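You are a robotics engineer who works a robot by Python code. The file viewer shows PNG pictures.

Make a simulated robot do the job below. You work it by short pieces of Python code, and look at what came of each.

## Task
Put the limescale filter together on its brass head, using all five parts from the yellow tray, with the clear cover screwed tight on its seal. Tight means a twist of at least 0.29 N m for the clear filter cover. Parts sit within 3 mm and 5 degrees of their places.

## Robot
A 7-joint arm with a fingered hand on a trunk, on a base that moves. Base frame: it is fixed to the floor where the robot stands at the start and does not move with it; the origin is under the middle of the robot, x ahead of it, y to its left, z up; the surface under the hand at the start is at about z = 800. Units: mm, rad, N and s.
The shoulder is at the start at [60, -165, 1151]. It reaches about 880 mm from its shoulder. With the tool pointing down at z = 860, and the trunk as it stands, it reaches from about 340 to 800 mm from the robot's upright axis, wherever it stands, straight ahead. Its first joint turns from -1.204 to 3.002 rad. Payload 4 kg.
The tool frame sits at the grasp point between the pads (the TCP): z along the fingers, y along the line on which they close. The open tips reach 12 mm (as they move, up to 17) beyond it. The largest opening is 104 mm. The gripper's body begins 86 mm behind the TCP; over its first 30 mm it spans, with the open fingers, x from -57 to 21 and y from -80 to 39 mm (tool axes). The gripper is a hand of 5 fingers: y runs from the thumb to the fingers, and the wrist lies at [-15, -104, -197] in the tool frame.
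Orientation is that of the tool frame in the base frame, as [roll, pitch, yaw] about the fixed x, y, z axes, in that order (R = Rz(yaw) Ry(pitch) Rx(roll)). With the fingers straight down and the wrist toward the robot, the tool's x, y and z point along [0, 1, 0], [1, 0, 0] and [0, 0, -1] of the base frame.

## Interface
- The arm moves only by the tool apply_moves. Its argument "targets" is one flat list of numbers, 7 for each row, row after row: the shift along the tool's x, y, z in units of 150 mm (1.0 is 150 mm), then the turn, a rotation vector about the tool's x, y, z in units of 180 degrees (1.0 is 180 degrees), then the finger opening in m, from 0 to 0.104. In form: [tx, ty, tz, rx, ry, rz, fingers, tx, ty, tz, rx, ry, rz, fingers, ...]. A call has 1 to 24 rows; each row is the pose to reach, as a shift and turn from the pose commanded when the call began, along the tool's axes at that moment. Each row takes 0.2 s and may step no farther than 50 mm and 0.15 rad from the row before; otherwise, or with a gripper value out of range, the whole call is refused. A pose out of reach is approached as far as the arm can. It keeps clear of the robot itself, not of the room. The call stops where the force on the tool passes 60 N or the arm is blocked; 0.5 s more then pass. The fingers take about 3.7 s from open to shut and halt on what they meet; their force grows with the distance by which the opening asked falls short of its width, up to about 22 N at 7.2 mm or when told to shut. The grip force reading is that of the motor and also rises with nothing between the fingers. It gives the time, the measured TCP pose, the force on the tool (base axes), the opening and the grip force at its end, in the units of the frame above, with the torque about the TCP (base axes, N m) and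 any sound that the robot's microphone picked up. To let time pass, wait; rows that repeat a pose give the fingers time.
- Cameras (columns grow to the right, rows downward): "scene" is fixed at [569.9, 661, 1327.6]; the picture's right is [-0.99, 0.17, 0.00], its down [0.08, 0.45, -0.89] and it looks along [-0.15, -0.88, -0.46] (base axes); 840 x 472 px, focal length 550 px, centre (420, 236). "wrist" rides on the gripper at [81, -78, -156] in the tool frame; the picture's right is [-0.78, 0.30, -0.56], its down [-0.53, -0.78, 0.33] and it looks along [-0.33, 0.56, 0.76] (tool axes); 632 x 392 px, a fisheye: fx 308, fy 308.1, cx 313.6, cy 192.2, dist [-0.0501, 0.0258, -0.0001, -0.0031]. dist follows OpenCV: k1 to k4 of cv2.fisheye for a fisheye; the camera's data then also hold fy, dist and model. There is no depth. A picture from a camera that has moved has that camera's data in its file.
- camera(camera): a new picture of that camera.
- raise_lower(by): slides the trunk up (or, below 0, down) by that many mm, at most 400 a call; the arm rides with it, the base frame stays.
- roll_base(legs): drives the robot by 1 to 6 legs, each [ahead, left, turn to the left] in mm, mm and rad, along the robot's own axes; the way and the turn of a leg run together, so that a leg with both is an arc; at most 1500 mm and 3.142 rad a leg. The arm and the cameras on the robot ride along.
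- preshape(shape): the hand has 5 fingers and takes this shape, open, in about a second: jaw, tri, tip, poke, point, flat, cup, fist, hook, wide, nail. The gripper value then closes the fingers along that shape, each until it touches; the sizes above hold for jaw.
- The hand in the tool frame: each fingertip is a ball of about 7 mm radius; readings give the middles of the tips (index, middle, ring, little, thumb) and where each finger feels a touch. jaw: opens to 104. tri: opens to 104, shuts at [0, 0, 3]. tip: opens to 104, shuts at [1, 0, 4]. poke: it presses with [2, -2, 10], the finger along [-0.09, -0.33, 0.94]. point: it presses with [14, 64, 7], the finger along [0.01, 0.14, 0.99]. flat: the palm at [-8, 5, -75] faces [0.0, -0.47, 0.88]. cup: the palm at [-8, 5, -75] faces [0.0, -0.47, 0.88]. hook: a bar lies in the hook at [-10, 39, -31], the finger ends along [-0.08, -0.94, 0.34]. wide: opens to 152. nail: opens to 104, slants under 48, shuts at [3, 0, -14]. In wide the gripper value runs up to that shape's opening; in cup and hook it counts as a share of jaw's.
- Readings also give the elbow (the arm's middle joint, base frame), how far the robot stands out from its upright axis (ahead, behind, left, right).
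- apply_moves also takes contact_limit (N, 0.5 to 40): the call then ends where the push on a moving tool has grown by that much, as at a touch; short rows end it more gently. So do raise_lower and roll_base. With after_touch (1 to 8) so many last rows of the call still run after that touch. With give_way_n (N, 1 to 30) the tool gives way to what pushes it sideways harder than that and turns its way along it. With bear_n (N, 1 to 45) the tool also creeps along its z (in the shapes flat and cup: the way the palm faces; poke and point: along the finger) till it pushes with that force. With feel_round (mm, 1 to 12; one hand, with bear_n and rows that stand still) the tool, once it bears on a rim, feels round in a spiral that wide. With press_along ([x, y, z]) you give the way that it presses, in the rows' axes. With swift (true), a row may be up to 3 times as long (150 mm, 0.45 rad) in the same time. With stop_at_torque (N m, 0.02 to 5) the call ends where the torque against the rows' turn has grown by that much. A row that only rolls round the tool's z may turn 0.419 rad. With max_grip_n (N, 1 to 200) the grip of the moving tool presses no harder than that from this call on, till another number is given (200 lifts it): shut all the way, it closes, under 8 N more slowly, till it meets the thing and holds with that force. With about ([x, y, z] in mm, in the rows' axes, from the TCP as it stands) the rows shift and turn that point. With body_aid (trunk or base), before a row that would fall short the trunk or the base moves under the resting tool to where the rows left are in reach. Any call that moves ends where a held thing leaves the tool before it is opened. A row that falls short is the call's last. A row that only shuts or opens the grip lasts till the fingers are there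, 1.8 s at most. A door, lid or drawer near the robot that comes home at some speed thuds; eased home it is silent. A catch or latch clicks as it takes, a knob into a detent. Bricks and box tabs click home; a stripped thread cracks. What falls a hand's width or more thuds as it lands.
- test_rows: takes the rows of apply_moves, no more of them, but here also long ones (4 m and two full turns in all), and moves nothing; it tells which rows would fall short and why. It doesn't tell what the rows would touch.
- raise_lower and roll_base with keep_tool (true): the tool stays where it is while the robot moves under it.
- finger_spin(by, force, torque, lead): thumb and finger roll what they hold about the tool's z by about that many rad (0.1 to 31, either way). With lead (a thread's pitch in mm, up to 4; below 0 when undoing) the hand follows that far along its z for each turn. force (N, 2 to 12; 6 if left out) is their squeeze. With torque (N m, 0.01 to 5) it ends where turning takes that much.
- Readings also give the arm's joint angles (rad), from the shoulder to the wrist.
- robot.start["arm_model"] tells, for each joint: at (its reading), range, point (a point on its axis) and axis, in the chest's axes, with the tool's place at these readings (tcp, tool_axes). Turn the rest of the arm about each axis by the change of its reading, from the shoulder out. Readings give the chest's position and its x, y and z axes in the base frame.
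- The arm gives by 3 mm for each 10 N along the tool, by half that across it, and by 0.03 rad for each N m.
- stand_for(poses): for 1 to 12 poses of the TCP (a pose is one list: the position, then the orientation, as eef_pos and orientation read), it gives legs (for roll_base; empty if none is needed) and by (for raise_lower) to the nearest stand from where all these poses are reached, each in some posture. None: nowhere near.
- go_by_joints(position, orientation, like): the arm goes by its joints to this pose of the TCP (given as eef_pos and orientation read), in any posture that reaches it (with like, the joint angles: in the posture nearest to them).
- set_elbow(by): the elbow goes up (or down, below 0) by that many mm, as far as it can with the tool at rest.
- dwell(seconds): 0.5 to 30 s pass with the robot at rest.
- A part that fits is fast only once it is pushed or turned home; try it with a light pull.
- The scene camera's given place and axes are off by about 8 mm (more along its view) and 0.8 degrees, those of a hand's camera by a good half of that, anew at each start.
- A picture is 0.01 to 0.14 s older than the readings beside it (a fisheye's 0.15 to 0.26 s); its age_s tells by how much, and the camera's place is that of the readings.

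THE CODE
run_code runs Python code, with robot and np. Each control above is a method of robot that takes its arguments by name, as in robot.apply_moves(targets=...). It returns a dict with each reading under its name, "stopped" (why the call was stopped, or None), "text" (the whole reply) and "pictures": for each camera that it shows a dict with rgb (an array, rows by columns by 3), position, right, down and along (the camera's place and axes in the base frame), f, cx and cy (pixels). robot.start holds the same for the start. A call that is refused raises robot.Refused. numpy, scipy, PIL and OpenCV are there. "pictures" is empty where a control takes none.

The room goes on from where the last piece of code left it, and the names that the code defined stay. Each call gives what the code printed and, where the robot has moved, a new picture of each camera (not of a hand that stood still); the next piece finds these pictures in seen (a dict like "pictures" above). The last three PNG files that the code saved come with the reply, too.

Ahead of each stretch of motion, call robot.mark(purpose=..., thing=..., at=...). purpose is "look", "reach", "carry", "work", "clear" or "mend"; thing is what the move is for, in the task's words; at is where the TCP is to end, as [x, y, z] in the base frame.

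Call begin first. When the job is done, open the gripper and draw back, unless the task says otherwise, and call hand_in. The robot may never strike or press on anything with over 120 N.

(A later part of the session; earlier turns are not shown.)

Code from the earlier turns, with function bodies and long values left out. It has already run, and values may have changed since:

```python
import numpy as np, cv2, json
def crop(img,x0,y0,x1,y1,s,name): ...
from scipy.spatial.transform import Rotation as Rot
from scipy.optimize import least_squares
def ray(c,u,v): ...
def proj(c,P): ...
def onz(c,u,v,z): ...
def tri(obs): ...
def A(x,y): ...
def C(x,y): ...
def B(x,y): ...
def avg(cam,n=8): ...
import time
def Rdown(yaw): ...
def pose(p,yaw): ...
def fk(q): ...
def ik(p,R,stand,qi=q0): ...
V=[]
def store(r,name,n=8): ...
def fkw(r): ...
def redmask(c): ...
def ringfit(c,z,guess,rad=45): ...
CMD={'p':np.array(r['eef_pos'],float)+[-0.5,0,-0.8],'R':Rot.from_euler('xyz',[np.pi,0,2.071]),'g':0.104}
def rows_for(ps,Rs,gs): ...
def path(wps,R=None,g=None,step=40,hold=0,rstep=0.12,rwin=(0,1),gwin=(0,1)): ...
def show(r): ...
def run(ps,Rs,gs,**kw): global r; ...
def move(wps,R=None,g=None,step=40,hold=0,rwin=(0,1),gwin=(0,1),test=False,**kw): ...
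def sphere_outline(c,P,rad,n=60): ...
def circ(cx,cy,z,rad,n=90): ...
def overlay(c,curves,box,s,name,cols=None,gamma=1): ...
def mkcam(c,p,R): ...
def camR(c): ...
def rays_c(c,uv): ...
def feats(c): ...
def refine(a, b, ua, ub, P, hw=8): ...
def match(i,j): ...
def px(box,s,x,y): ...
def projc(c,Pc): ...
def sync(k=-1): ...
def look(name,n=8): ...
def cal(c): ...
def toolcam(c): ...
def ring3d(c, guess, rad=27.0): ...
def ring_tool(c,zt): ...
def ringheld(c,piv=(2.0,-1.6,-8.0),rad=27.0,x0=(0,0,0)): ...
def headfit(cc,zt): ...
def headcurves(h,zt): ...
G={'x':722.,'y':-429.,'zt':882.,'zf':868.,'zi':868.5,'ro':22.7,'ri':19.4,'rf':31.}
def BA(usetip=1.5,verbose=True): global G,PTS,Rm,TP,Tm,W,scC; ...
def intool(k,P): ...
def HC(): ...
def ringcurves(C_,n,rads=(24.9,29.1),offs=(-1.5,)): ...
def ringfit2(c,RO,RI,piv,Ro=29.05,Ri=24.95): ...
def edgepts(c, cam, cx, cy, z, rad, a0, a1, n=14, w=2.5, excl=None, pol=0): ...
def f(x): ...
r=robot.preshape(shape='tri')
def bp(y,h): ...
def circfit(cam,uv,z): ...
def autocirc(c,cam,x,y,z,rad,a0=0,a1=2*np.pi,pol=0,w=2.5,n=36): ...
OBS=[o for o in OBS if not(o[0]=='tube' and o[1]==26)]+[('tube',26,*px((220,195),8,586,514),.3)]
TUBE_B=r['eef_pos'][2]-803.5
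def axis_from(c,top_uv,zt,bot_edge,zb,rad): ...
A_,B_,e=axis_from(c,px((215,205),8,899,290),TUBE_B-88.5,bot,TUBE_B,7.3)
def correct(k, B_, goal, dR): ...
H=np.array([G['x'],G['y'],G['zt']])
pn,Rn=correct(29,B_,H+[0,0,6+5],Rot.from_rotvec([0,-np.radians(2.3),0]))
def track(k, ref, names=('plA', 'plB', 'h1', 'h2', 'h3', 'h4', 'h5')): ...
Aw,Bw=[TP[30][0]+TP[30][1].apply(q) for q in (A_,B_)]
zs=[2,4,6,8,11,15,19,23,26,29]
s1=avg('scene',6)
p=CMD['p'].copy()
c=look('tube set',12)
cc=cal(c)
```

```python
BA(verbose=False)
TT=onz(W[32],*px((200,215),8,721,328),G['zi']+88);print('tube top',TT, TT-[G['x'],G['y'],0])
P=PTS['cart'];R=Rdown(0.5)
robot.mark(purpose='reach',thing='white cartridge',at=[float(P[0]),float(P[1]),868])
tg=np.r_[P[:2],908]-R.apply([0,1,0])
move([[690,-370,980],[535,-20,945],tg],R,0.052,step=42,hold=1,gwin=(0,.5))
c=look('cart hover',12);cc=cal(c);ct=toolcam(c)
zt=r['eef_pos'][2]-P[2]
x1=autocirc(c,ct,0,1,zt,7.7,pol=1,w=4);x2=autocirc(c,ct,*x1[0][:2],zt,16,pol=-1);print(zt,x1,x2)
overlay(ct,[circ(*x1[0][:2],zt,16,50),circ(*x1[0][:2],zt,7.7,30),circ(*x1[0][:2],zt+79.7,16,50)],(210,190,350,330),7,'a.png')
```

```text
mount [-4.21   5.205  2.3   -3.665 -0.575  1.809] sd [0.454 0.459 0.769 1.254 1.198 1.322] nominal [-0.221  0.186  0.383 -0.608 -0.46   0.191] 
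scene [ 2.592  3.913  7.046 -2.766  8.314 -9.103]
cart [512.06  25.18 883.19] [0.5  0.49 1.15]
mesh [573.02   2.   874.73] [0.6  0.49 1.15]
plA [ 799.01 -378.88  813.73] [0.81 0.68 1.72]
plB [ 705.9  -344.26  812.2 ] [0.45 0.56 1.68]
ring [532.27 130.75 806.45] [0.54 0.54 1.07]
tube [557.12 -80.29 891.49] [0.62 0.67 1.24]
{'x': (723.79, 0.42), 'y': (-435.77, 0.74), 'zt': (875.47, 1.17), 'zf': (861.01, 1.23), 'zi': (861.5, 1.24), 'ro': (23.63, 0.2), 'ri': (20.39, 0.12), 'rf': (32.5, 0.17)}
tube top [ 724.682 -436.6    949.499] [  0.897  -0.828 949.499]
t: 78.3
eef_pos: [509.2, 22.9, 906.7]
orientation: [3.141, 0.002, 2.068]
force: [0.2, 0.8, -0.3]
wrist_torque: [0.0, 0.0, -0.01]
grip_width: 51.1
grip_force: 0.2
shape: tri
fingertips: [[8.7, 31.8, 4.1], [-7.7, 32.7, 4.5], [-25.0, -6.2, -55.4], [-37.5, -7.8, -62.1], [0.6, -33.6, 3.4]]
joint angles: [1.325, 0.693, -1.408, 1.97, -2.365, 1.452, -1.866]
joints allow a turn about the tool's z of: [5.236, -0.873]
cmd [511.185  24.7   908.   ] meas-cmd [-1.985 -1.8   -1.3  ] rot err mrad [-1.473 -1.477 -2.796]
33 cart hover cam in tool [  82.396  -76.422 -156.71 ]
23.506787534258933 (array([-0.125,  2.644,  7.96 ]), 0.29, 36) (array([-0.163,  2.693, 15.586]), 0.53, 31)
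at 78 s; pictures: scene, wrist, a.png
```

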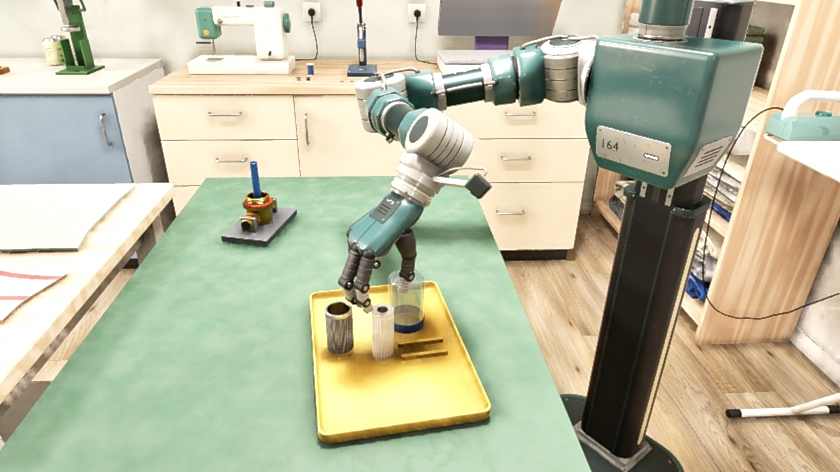

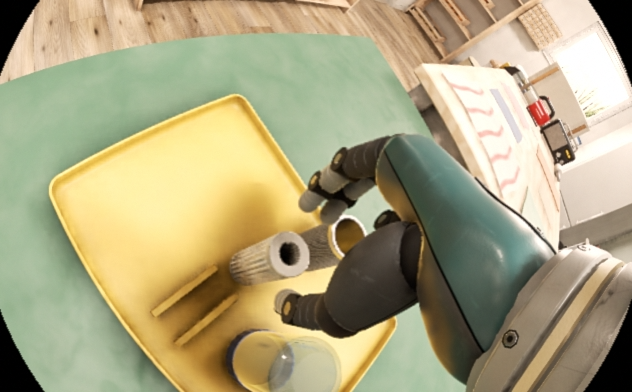

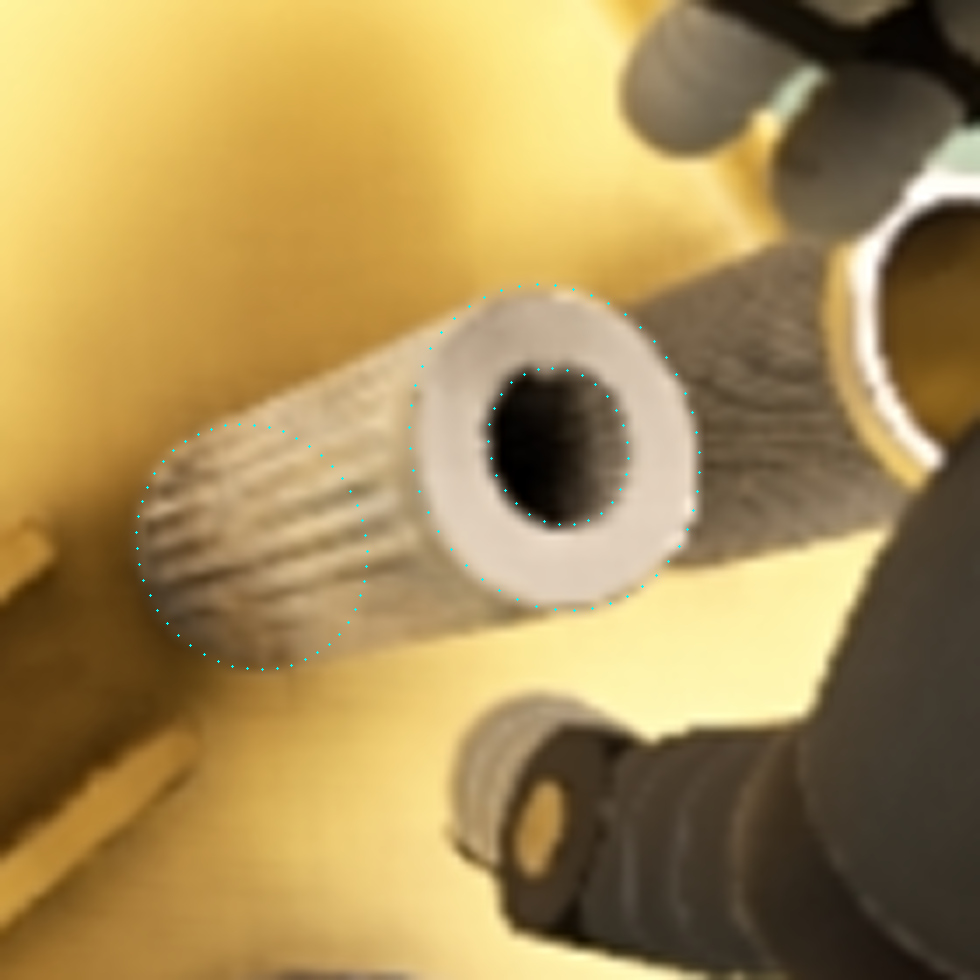

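```python
p=CMD['p']+CMD['R'].apply([-0.1,1.6,0])
move([p+[0,0,-12],p+[0,0,-40]],g=0.044,step=18,hold=1)
c=look('cart low',8);ct=toolcam(c);zt=r['eef_pos'][2]-P[2]
x1=autocirc(c,ct,0,1,zt,7.9,pol=1,w=4);print(zt,x1)
if np.hypot(x1[0][0],x1[0][1]-.7)<2:
    run([CMD['p']]*2,[CMD['R']]*2,[0.0]*2,max_grip_n=7.5)
    time.sleep(1)
    c=look('cart grip',8);ct=toolcam(c)
overlay(ct,[circ(*x1[0][:2],zt,15.7,50),circ(*x1[0][:2],zt,7.9,30),circ(*x1[0][:2],zt+79.7,15.7,50)],(225,180,365,320),7,'a.png')
```

```text
t: 79.6
eef_pos: [512.4, 22.9, 866.6]
orientation: [-3.139, 0.001, 2.074]
force: [0.8, -0.2, 0.4]
wrist_torque: [-0.01, -0.03, -0.02]
grip_width: 44.0
grip_force: 0.0
shape: tri
fingertips: [[7.9, 29.4, 3.7], [-7.7, 29.6, 4.0], [-25.0, -6.2, -55.4], [-35.5, -7.7, -62.2], [-1.0, -29.7, 2.5]]
joint angles: [1.26, 0.695, -1.45, 1.939, -2.438, 1.377, -1.857]
joints allow a turn about the tool's z of: [5.236, -0.873]
cmd [512.637  25.379 868.   ] meas-cmd [-0.237 -2.479 -1.4  ] rot err mrad [-2.123  1.792  3.202]
34 cart low cam in tool [  80.299  -76.888 -156.582]
-16.59321246574109 (array([2.069, 0.279, 7.887]), 0.51, 36)
at 80 s; pictures: scene, wrist, a.png
```

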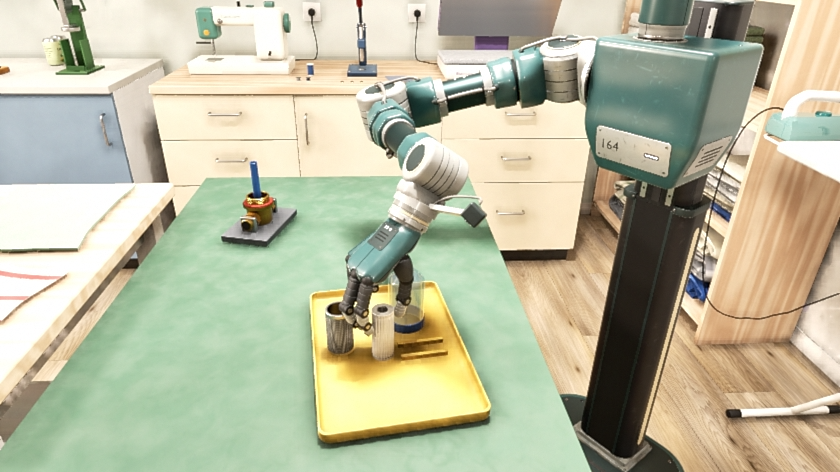

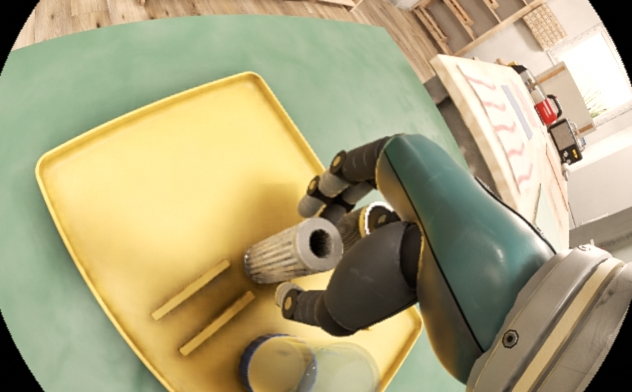

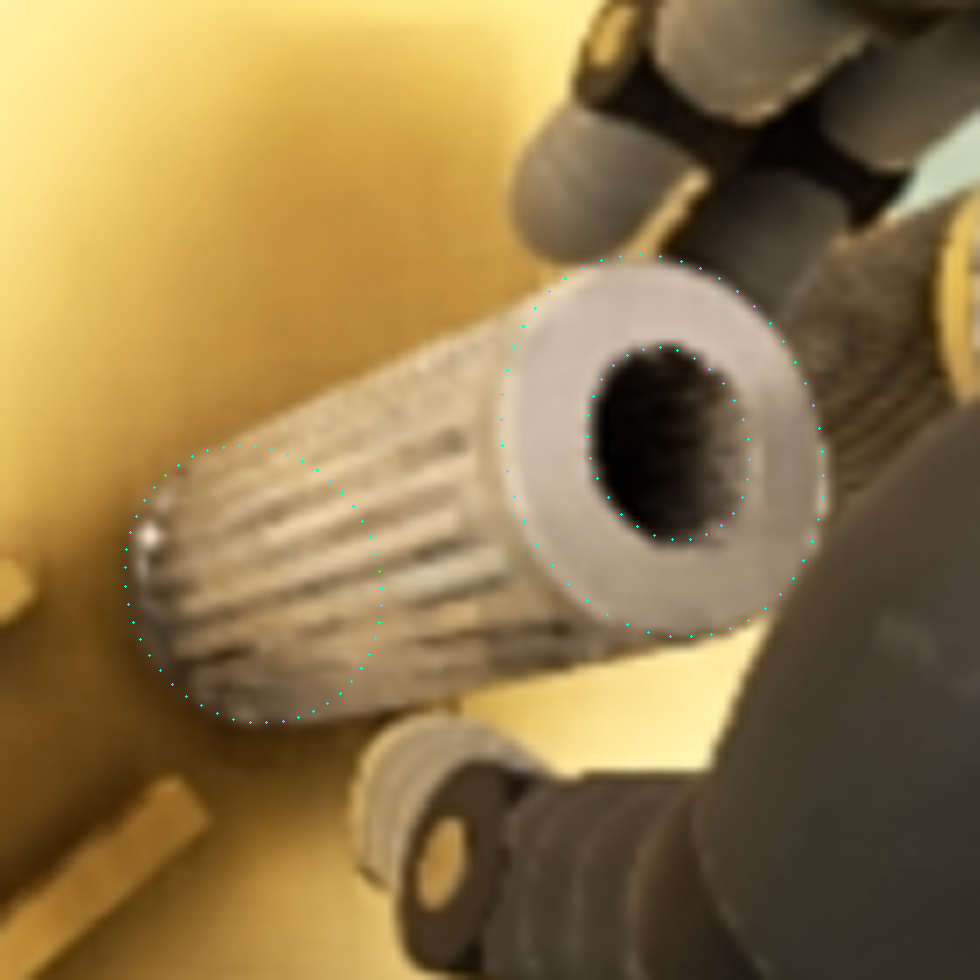

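```python
p=CMD['p']+CMD['R'].apply([1.9,-0.3,0])
run([p]*3,[CMD['R']]*3,[0.040,0.0,0.0],max_grip_n=7.5)
time.sleep(1)
c=look('cart grip',8);ct=toolcam(c)
CART_B=r['eef_pos'][2]-803.5;zt=CART_B-79.7
x1=autocirc(c,ct,0,1,zt,7.9,pol=1,w=4);print(zt,x1)
overlay(ct,[circ(*x1[0][:2],zt,15.7,50),circ(*x1[0][:2],zt,7.9,30),circ(*x1[0][:2],zt+79.7,15.7,50)],(225,180,365,320),7,'a.png')
```

```text
t: 81.6
eef_pos: [511.1, 24.8, 867.2]
orientation: [-3.141, 0.001, 2.074]
force: [-0.9, 0.5, 0.4]
mean force: [-0.17, -0.08, 0.15]
wrist_torque: [0.0, -0.01, -0.02]
grip_width: 24.9
grip_force: 7.3
shape: tri
fingertips: [[8.3, 18.3, 3.9], [-7.2, 19.1, 4.4], [-24.6, -7.5, -60.4], [-36.2, -7.7, -66.8], [-0.3, -21.7, 2.9]]
touch: [[6.7, 13.1, 3.3], [-6.0, 15.0, 4.8], -, -, [0.5, -15.6, 3.8]]
joint angles: [1.26, 0.688, -1.45, 1.939, -2.442, 1.381, -1.852]
joints allow a turn about the tool's z of: [5.236, -0.873]
cmd [511.463  26.903 868.   ] meas-cmd [-0.363 -2.103 -0.8  ] rot err mrad [-1.162  0.039  3.203]
35 cart grip cam in tool [  81.422  -77.783 -154.935]
-15.999999999999957 (array([-1.238,  0.266,  8.047]), 0.22, 36)
at 82 s; pictures: scene, wrist, a.png
```

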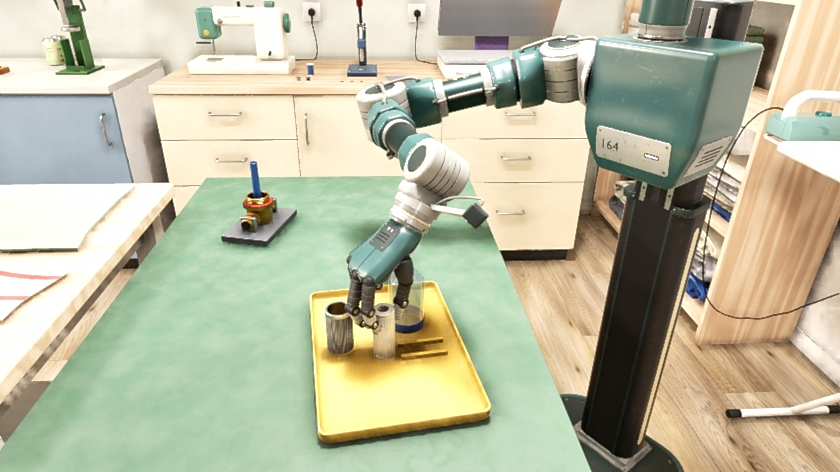

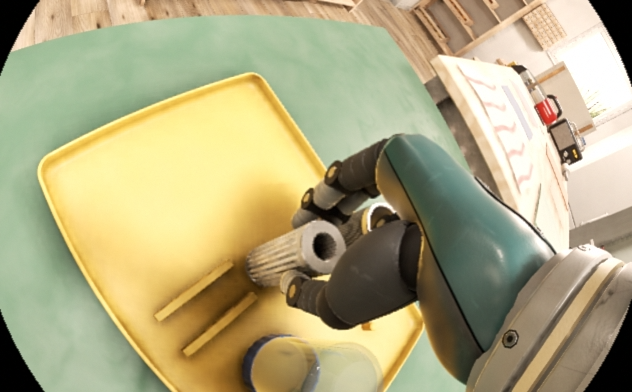

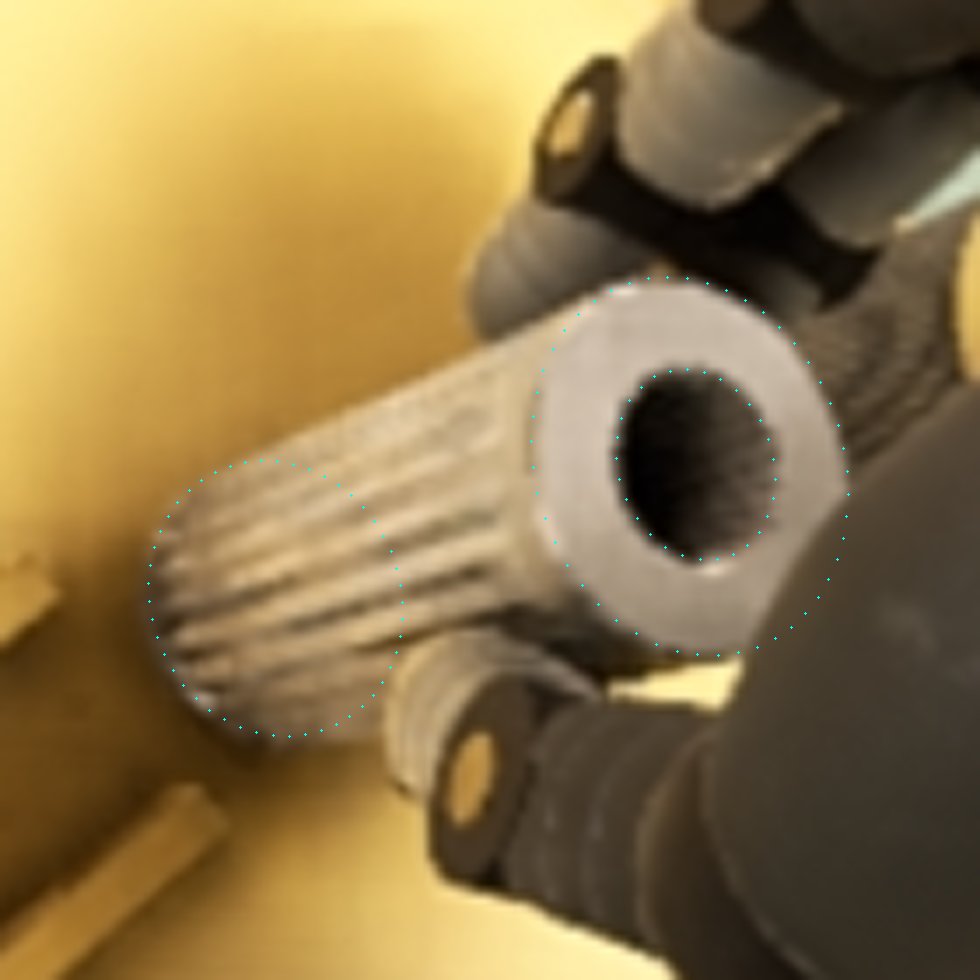

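```python
R=Rdown(-0.35);H=np.array([G['x'],G['y'],G['zt']])
tgt=np.r_[TT[:2],TT[2]+CART_B+12]
robot.mark(purpose='carry',thing='white cartridge',at=[float(tgt[0]),float(tgt[1]),925])
p=CMD['p'].copy()
move([p+[0,0,60],p+[18,-40,115],tgt+[-18,40,6],tgt],R,0.0,step=38,hold=2,rwin=(.1,.95))
c=look('cart head1',12);cc=cal(c);ct=toolcam(c)
track(36,29);print(len(match(25,36)),len(match(29,36)),len(match(17,36)))
x1=autocirc(c,ct,0,1,zt,7.9,pol=1,w=4);print(zt,x1)
overlay(ct,[circ(*x1[0][:2],zt,15.7,50),circ(*x1[0][:2],zt,7.9,30)],(200,205,355,325),7,'a.png',gamma=.8)
overlay(ct,[],(210,230,300,315),12,'c.png',gamma=.8)
s1=avg('scene',6)
overlay(dict(scC,rgb=s1['rgb']),[],(210,105,295,225),9,'b.png')
```

```text
t: 86.2
eef_pos: [722.2, -437.5, 1024.5]
orientation: [-3.141, 0.001, 1.224]
force: [0.1, 0.0, 0.2]
mean force: [0.02, -0.04, -0.51]
wrist_torque: [-0.03, 0.01, -0.01]
grip_width: 23.9
grip_force: 7.2
shape: tri
fingertips: [[8.3, 18.3, 3.9], [-8.7, 19.1, 4.2], [-25.9, -5.5, -65.1], [-37.5, -5.2, -69.9], [-0.3, -21.7, 2.9]]
touch: [[6.3, 12.6, 4.3], [-7.2, 13.7, 4.3], -, -, [0.0, -15.9, 3.4]]
joint angles: [1.405, 1.436, -1.157, 1.536, -2.121, 1.419, -2.229]
joints allow a turn about the tool's z of: [1.92, -0.524]
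cmd [ 724.682 -436.6   1025.199] meas-cmd [-2.482 -0.9   -0.699] rot err mrad [-0.738  0.898  3.203]
36 cart head1 cam in tool [  82.257  -78.043 -154.536]
tracked ['plA', 'plB', 'h1', 'h2', 'h4']
79 264 91
-15.999999999999957 (array([-1.192, -0.156,  8.185]), 0.23, 36)
at 86 s; pictures: scene, wrist, a.png, c.png, b.png
```

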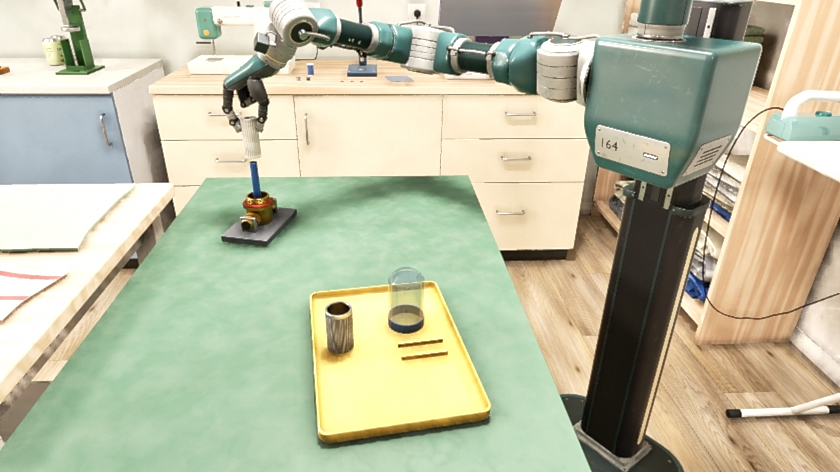

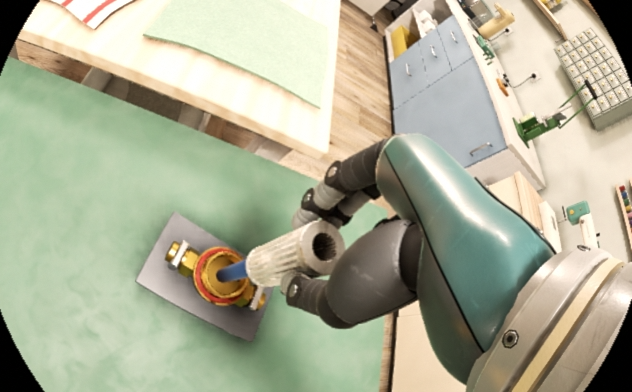

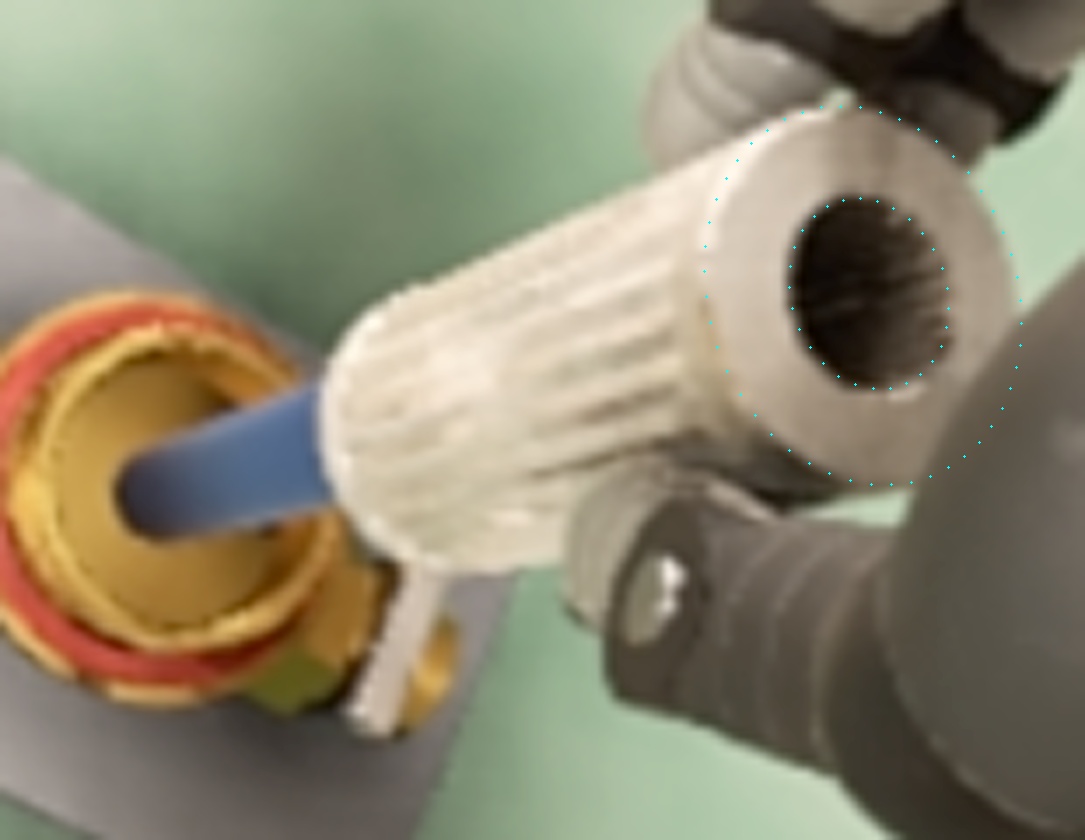

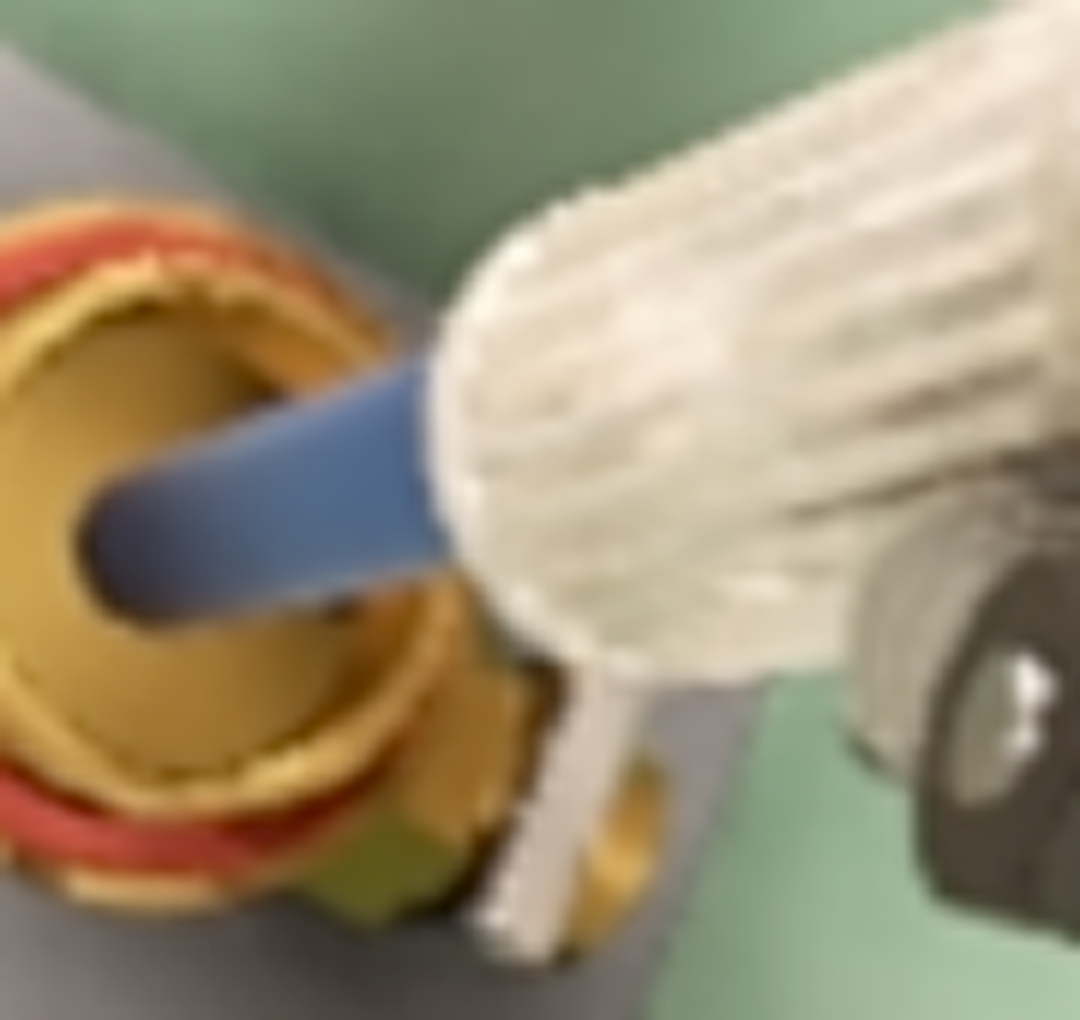

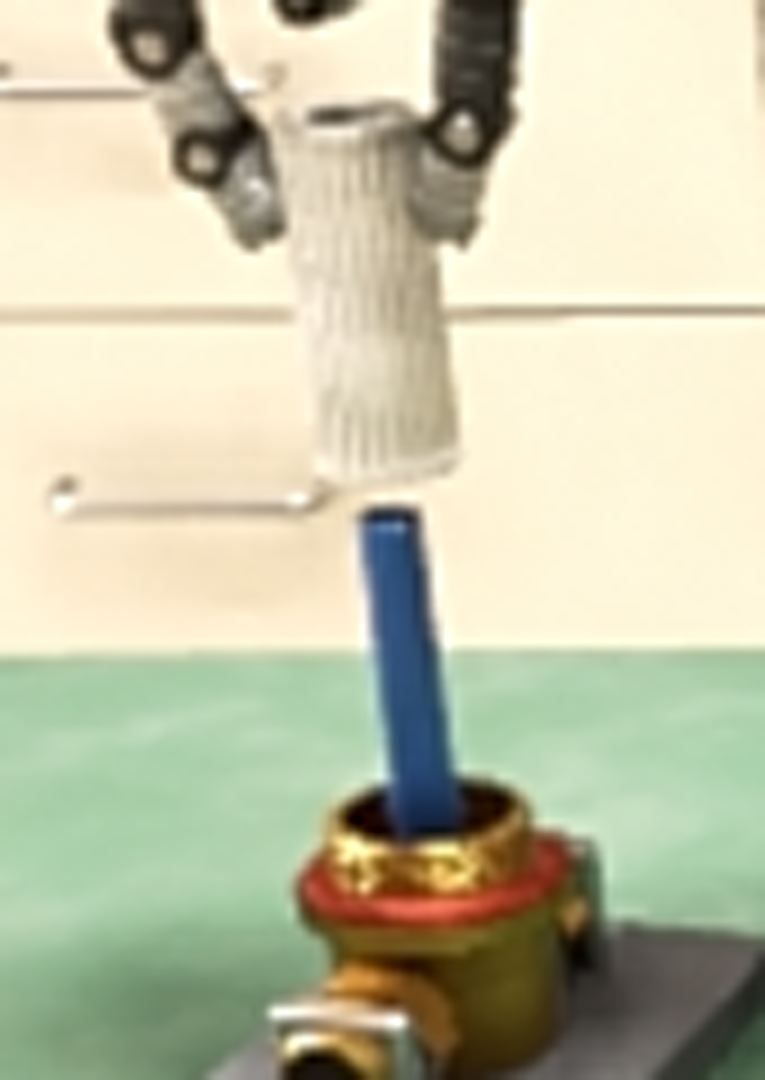

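```python
BA(verbose=False)
H=np.array([G['x'],G['y'],G['zt']]);TT=onz(W[32],*px((200,215),8,721,328),G['zi']+88)
tb,e,n=autocirc(V[32],W[32],G['x'],G['y'],G['zi'],7.3,0.6,3.3,pol=1,n=14);print('tube bottom',tb,e,n,'top',TT)
TA=np.r_[(TT[:2]+H[:2])/2+[.15,.05],TT[2]]
bot=[px((210,230),12,*p) for p in [(540,217),(480,268),(440,335),(425,410),(432,490),(462,565),(510,625),(560,657),(660,684)]]
A_,B_,e=axis_from(c,proj(ct,[*x1[0][:2],zt])[0],zt,bot,CART_B,15.8);print(A_,B_,e)
Aw,Bw=[TP[36][0]+TP[36][1].apply(q) for q in (A_,B_)];print(Aw,Bw,np.degrees((Aw-Bw)[:2]/79.7),'bottom-tube',Bw-TA)
overlay(W[36],HC()[:3]+[circ(*Bw,15.8,60),circ(*TA,7.3,30),circ(*TA[:2],G['zi'],7.3,30),circ(*TA[:2],920,7.3,30)],(210,230,300,315),12,'a.png',gamma=.9)
overlay(dict(scC,rgb=s1['rgb']),[circ(*Bw,15.8,30),circ(*Aw,15.8,30),circ(*TA,7.3,20)],(225,110,280,180),14,'b.png',gamma=2.5,cols=[(255,0,0)]*3)
```

```text
mount [-4.226  5.235  2.469 -3.433 -0.099  1.98 ] sd [0.452 0.455 0.766 1.254 1.175 1.31 ] nominal [-0.176  0.183  0.423 -0.508 -0.444  0.328] 
scene [ 3.106  4.37   6.134 -1.482  8.849 -8.377]
cart [512.17  25.08 883.14] [0.5  0.48 1.15]
mesh [573.09   1.9  874.74] [0.6  0.48 1.14]
plA [ 798.56 -378.77  814.5 ] [0.74 0.65 1.61]
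plB [ 705.72 -344.23  812.98] [0.44 0.55 1.61]
ring [532.42 130.63 806.32] [0.54 0.54 1.07]
tube [557.14 -80.3  891.6 ] [0.62 0.67 1.24]
{'x': (723.57, 0.41), 'y': (-435.46, 0.71), 'zt': (876.0, 1.13), 'zf': (861.59, 1.18), 'zi': (862.08, 1.2), 'ro': (23.56, 0.19), 'ri': (20.33, 0.11), 'rf': (32.4, 0.16)}
tube bottom [ 723.599 -435.642    7.132] 0.06 14 top [ 724.388 -436.144  950.08 ]
[ -1.182  -0.132 -16.   ] [-1.072 -1.05  63.7  ] [ 0.397  0.02  -0.079 -0.171 -0.101  0.033  0.169  0.035  0.168]
[ 722.735 -438.766 1040.259] [ 721.868 -438.389  960.559] [ 0.623 -0.271] bottom-tube [-2.26  -2.637 10.479]
at 86 s; pictures: a.png, b.png
```

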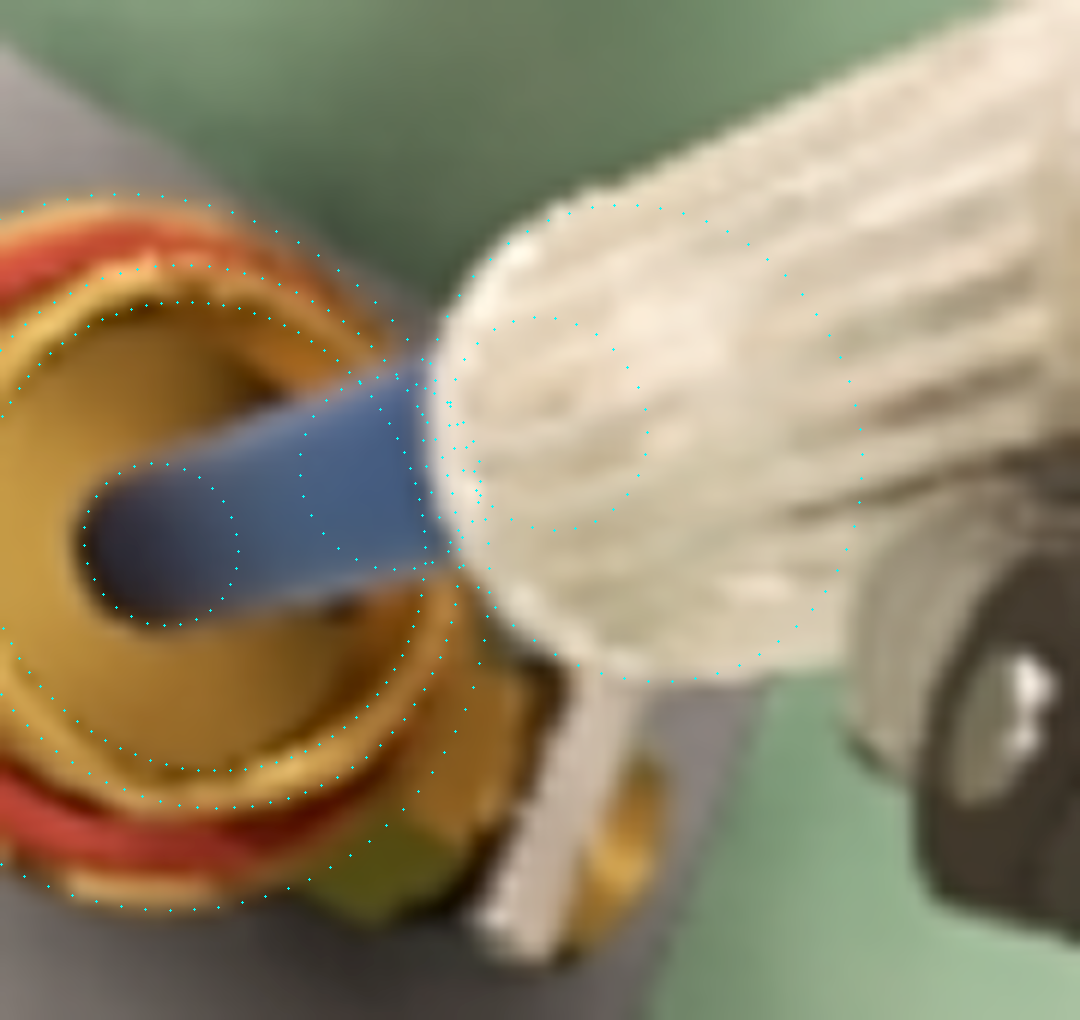

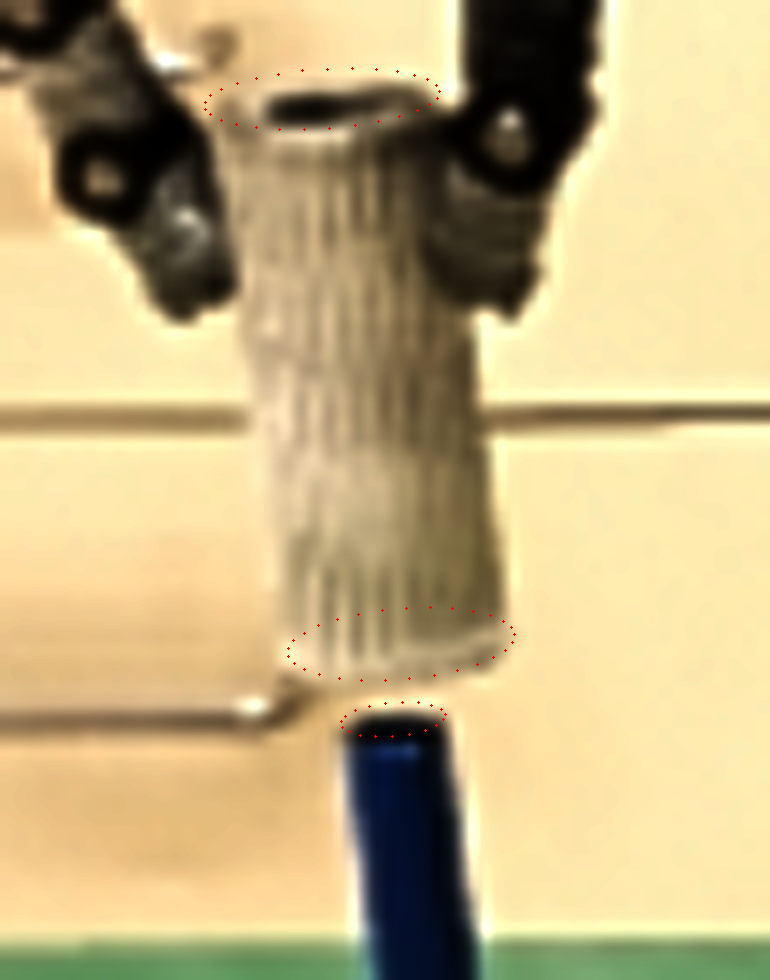

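```python
pn,Rn=correct(36,B_,TA+[-0.4,-0.1,3.5],Rot.from_rotvec([-0.002,-0.005,0]))
move([pn],Rn,step=6,hold=2)
c=look('cart head2',12);ct=toolcam(c)
def locate(k,ref,names=('plA','plB','h1','h2','h3','h4','h5')):
    # pose of view k from head points, background matches with view ref and the readings
    n0=len(OBS);track(k,ref,names);ob=OBS[n0:];c=V[k];c0=cal(c);R0=camR(c0)*Rm.inv();p0=c0['position']-R0.apply(Tm)
    ms=[(W[j],match(j,k)) for j in (17,25,29,36) if j!=k];ms=[(w,camR(w).apply(rays_c(w,m[:90,:2])),rays_c(c,m[:90,2:])) for w,m in [(w,m[np.random.RandomState(0).permutation(len(m))]) for w,m in ms] if len(m)>5]
    def f(x):
        R=R0*Rot.from_rotvec(x[3:]/1000);p=p0+x[:3];cam=mkcam(c,p+R.apply(Tm),R*Rm)
        e=[x[:3]/.55,x[3:]/1.3]+[(proj(cam,PTS[o[0]])[0]-o[2:4])/.5 for o in ob]
        for w,a,b in ms:
            b=(R*Rm).apply(b);t=cam['position']-w['position'];na=np.cross(t,a);nb=np.cross(t,b);q=(na*b).sum(1)/np.sqrt((na**2).sum(1)+(nb**2).sum(1))*308/.25;e.append(.6*np.sign(q)*np.sqrt(4*np.log1p(q*q/4)))
        return np.concatenate(e)
    s=least_squares(f,np.zeros(6));R=R0*Rot.from_rotvec(s.x[3:]/1000);p=p0+s.x[:3];TP[k]=(p,R);W[k]=mkcam(c,p+R.apply(Tm),R*Rm);print('locate',s.x)
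locate(37,29)
for k in (36,37): print(autocirc(V[k],toolcam(V[k]),*B_,15.8,-2.1,0.7,pol=-1,n=20))
Aw,Bw=[TP[37][0]+TP[37][1].apply(q) for q in (A_,B_)];print(Aw,Bw,np.degrees((Aw-Bw)[:2]/79.7),'bottom-tube',Bw-TA)
overlay(W[37],HC()[:3]+[circ(*Bw,15.8,60),circ(*TA,7.3,30),circ(*TA[:2],G['zi'],7.3,30),circ(*TA[:2],920,7.3,30)],(210,230,300,315),12,'a.png',gamma=.9)
s1=avg('scene',6)
overlay(dict(scC,rgb=s1['rgb']),[circ(*Bw,15.8,30),circ(*Aw,15.8,30),circ(*TA,7.3,20)],(225,110,280,180),14,'b.png',gamma=2.5,cols=[(255,0,0)]*3)
```

```text
t: 87.0
eef_pos: [725.1, -434.8, 1018.8]
orientation: [3.134, -0.002, 1.223]
force: [-0.1, 0.1, -0.3]
mean force: [0.46, -0.3, -0.83]
wrist_torque: [0.02, 0.01, -0.02]
grip_width: 23.9
grip_force: 7.4
shape: tri
fingertips: [[8.3, 18.3, 3.9], [-8.7, 19.1, 4.2], [-25.9, -5.5, -65.1], [-37.5, -5.2, -69.9], [-0.3, -21.7, 2.9]]
touch: [[6.5, 12.8, 3.7], [-7.4, 14.1, 4.5], -, -, [0.2, -16.6, 3.0]]
joint angles: [1.391, 1.436, -1.166, 1.541, -2.129, 1.396, -2.211]
joints allow a turn about the tool's z of: [1.92, -0.524]
cmd [ 726.224 -433.935 1018.224] meas-cmd [-1.124 -0.865  0.576] rot err mrad [ 1.278 -2.817  2.202]
37 cart head2 cam in tool [  80.738  -78.3   -154.538]
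tracked ['plA', 'plB', 'h1', 'h2', 'h3', 'h4']
locate [ 0.391 -0.86  -0.148 -0.533 -1.062  0.33 ]
(array([-1.599, -0.519, 16.264]), 0.15, 20)
(array([-1.974, -0.441, 16.603]), 0.23, 19)
[ 724.754 -436.975 1033.987] [ 724.568 -436.696  954.282] [ 0.133 -0.2  ] bottom-tube [ 0.44  -0.945  4.202]
at 87 s; pictures: scene, wrist, a.png, b.png
```

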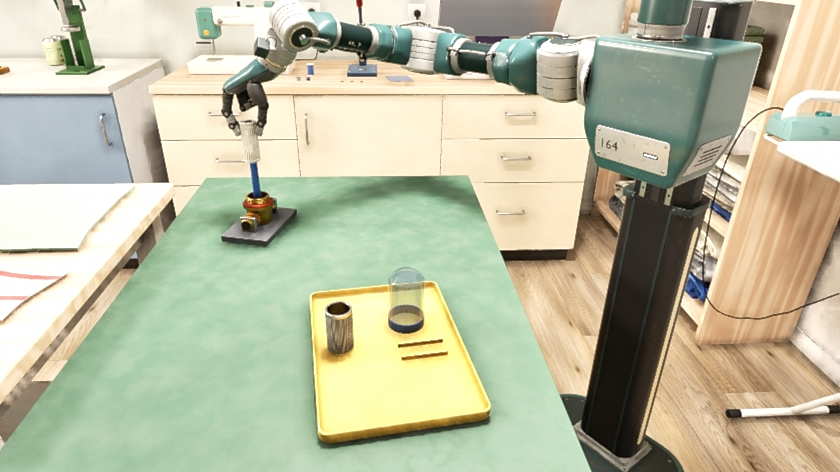

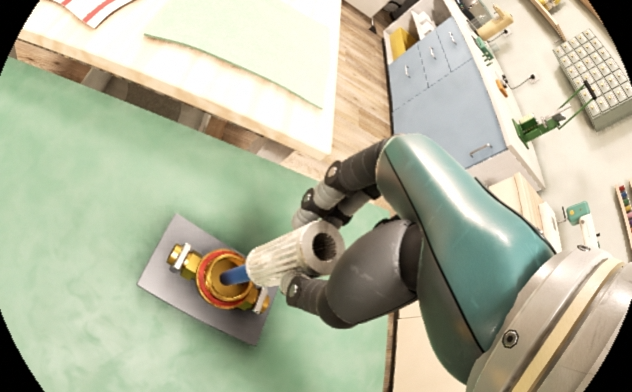

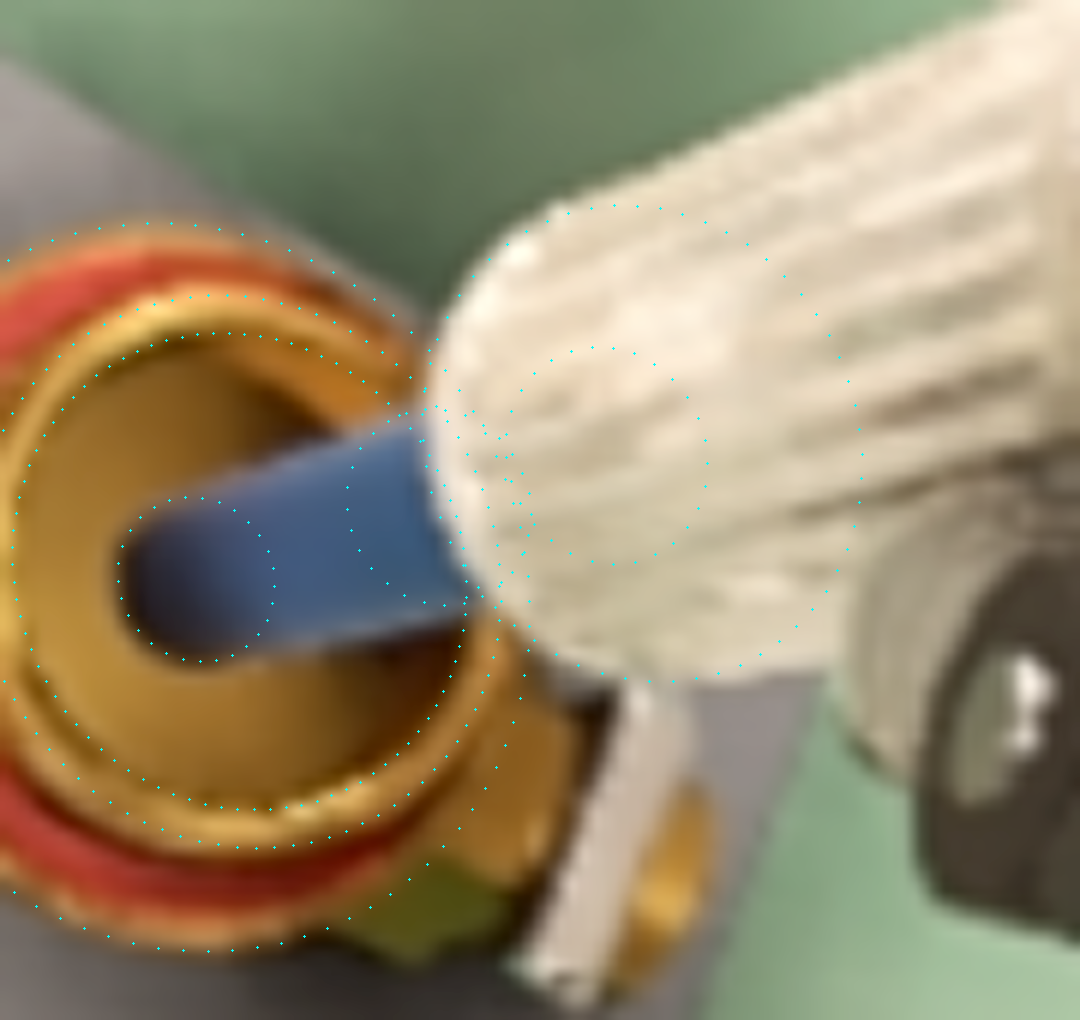

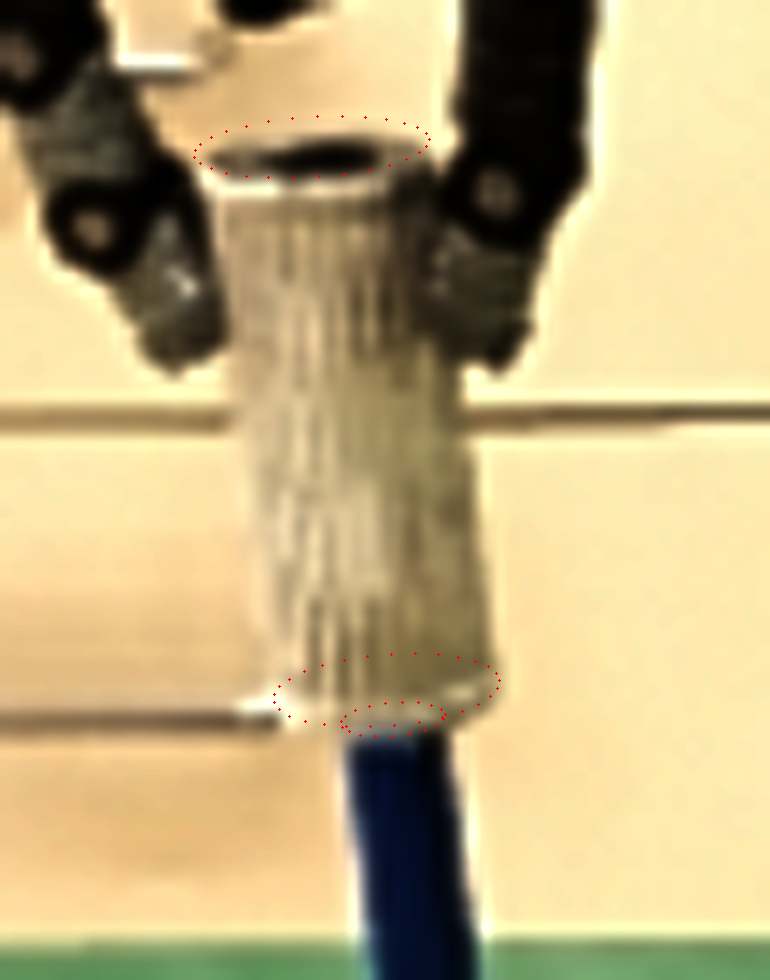

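```python
p=CMD['p']+[-0.8,0.9,0]
zs=[1,3,5,7,10,15,25,40,55,70,82,88,92,96]
run([p-[0,0,z] for z in zs],[CMD['R']]*len(zs),[0.0]*len(zs),contact_limit=2.5)
c=look('cart in',12);cc=cal(c)
print('bottom z',r['eef_pos'][2]-CART_B)
overlay(cc,HC()[:3]+[circ(G['x'],G['y'],G['zi'],15.8,30)],(215,205,355,325),8,'a.png',gamma=.8)
s1=avg('scene',6)
overlay(dict(scC,rgb=s1['rgb']),[],(210,105,295,225),9,'b.png')
```

```text
t: 92.3
eef_pos: [725.3, -435.2, 925.2]
orientation: [3.134, -0.002, 1.223]
force: [-0.9, 0.3, 0.8]
wrist_torque: [-0.02, 0.03, 0.01]
grip_width: 23.8
grip_force: 8.2
shape: tri
fingertips: [[7.8, 16.7, 3.7], [-8.7, 19.1, 4.2], [-25.9, -5.5, -65.1], [-37.5, -5.2, -69.9], [-0.3, -21.7, 2.9]]
touch: [[5.8, 13.3, 4.8], [-7.0, 14.5, 4.6], -, -, [-0.1, -16.0, 3.2]]
joint angles: [1.216, 1.457, -1.251, 1.562, -2.176, 1.178, -2.07]
joints allow a turn about the tool's z of: [1.92, -0.524]
stopped in row 14: the force on the tool changed by as much as was asked; the commanded pose now lies on the row's line, as far along as the tool got
cmd [ 725.3 -435.2  925.2] meas-cmd [0. 0. 0.] rot err mrad [ 1.278 -2.817  2.202]
38 cart in cam in tool [  80.452  -79.671 -156.249]
bottom z 861.5
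at 92 s; pictures: scene, wrist, a.png, b.png
```

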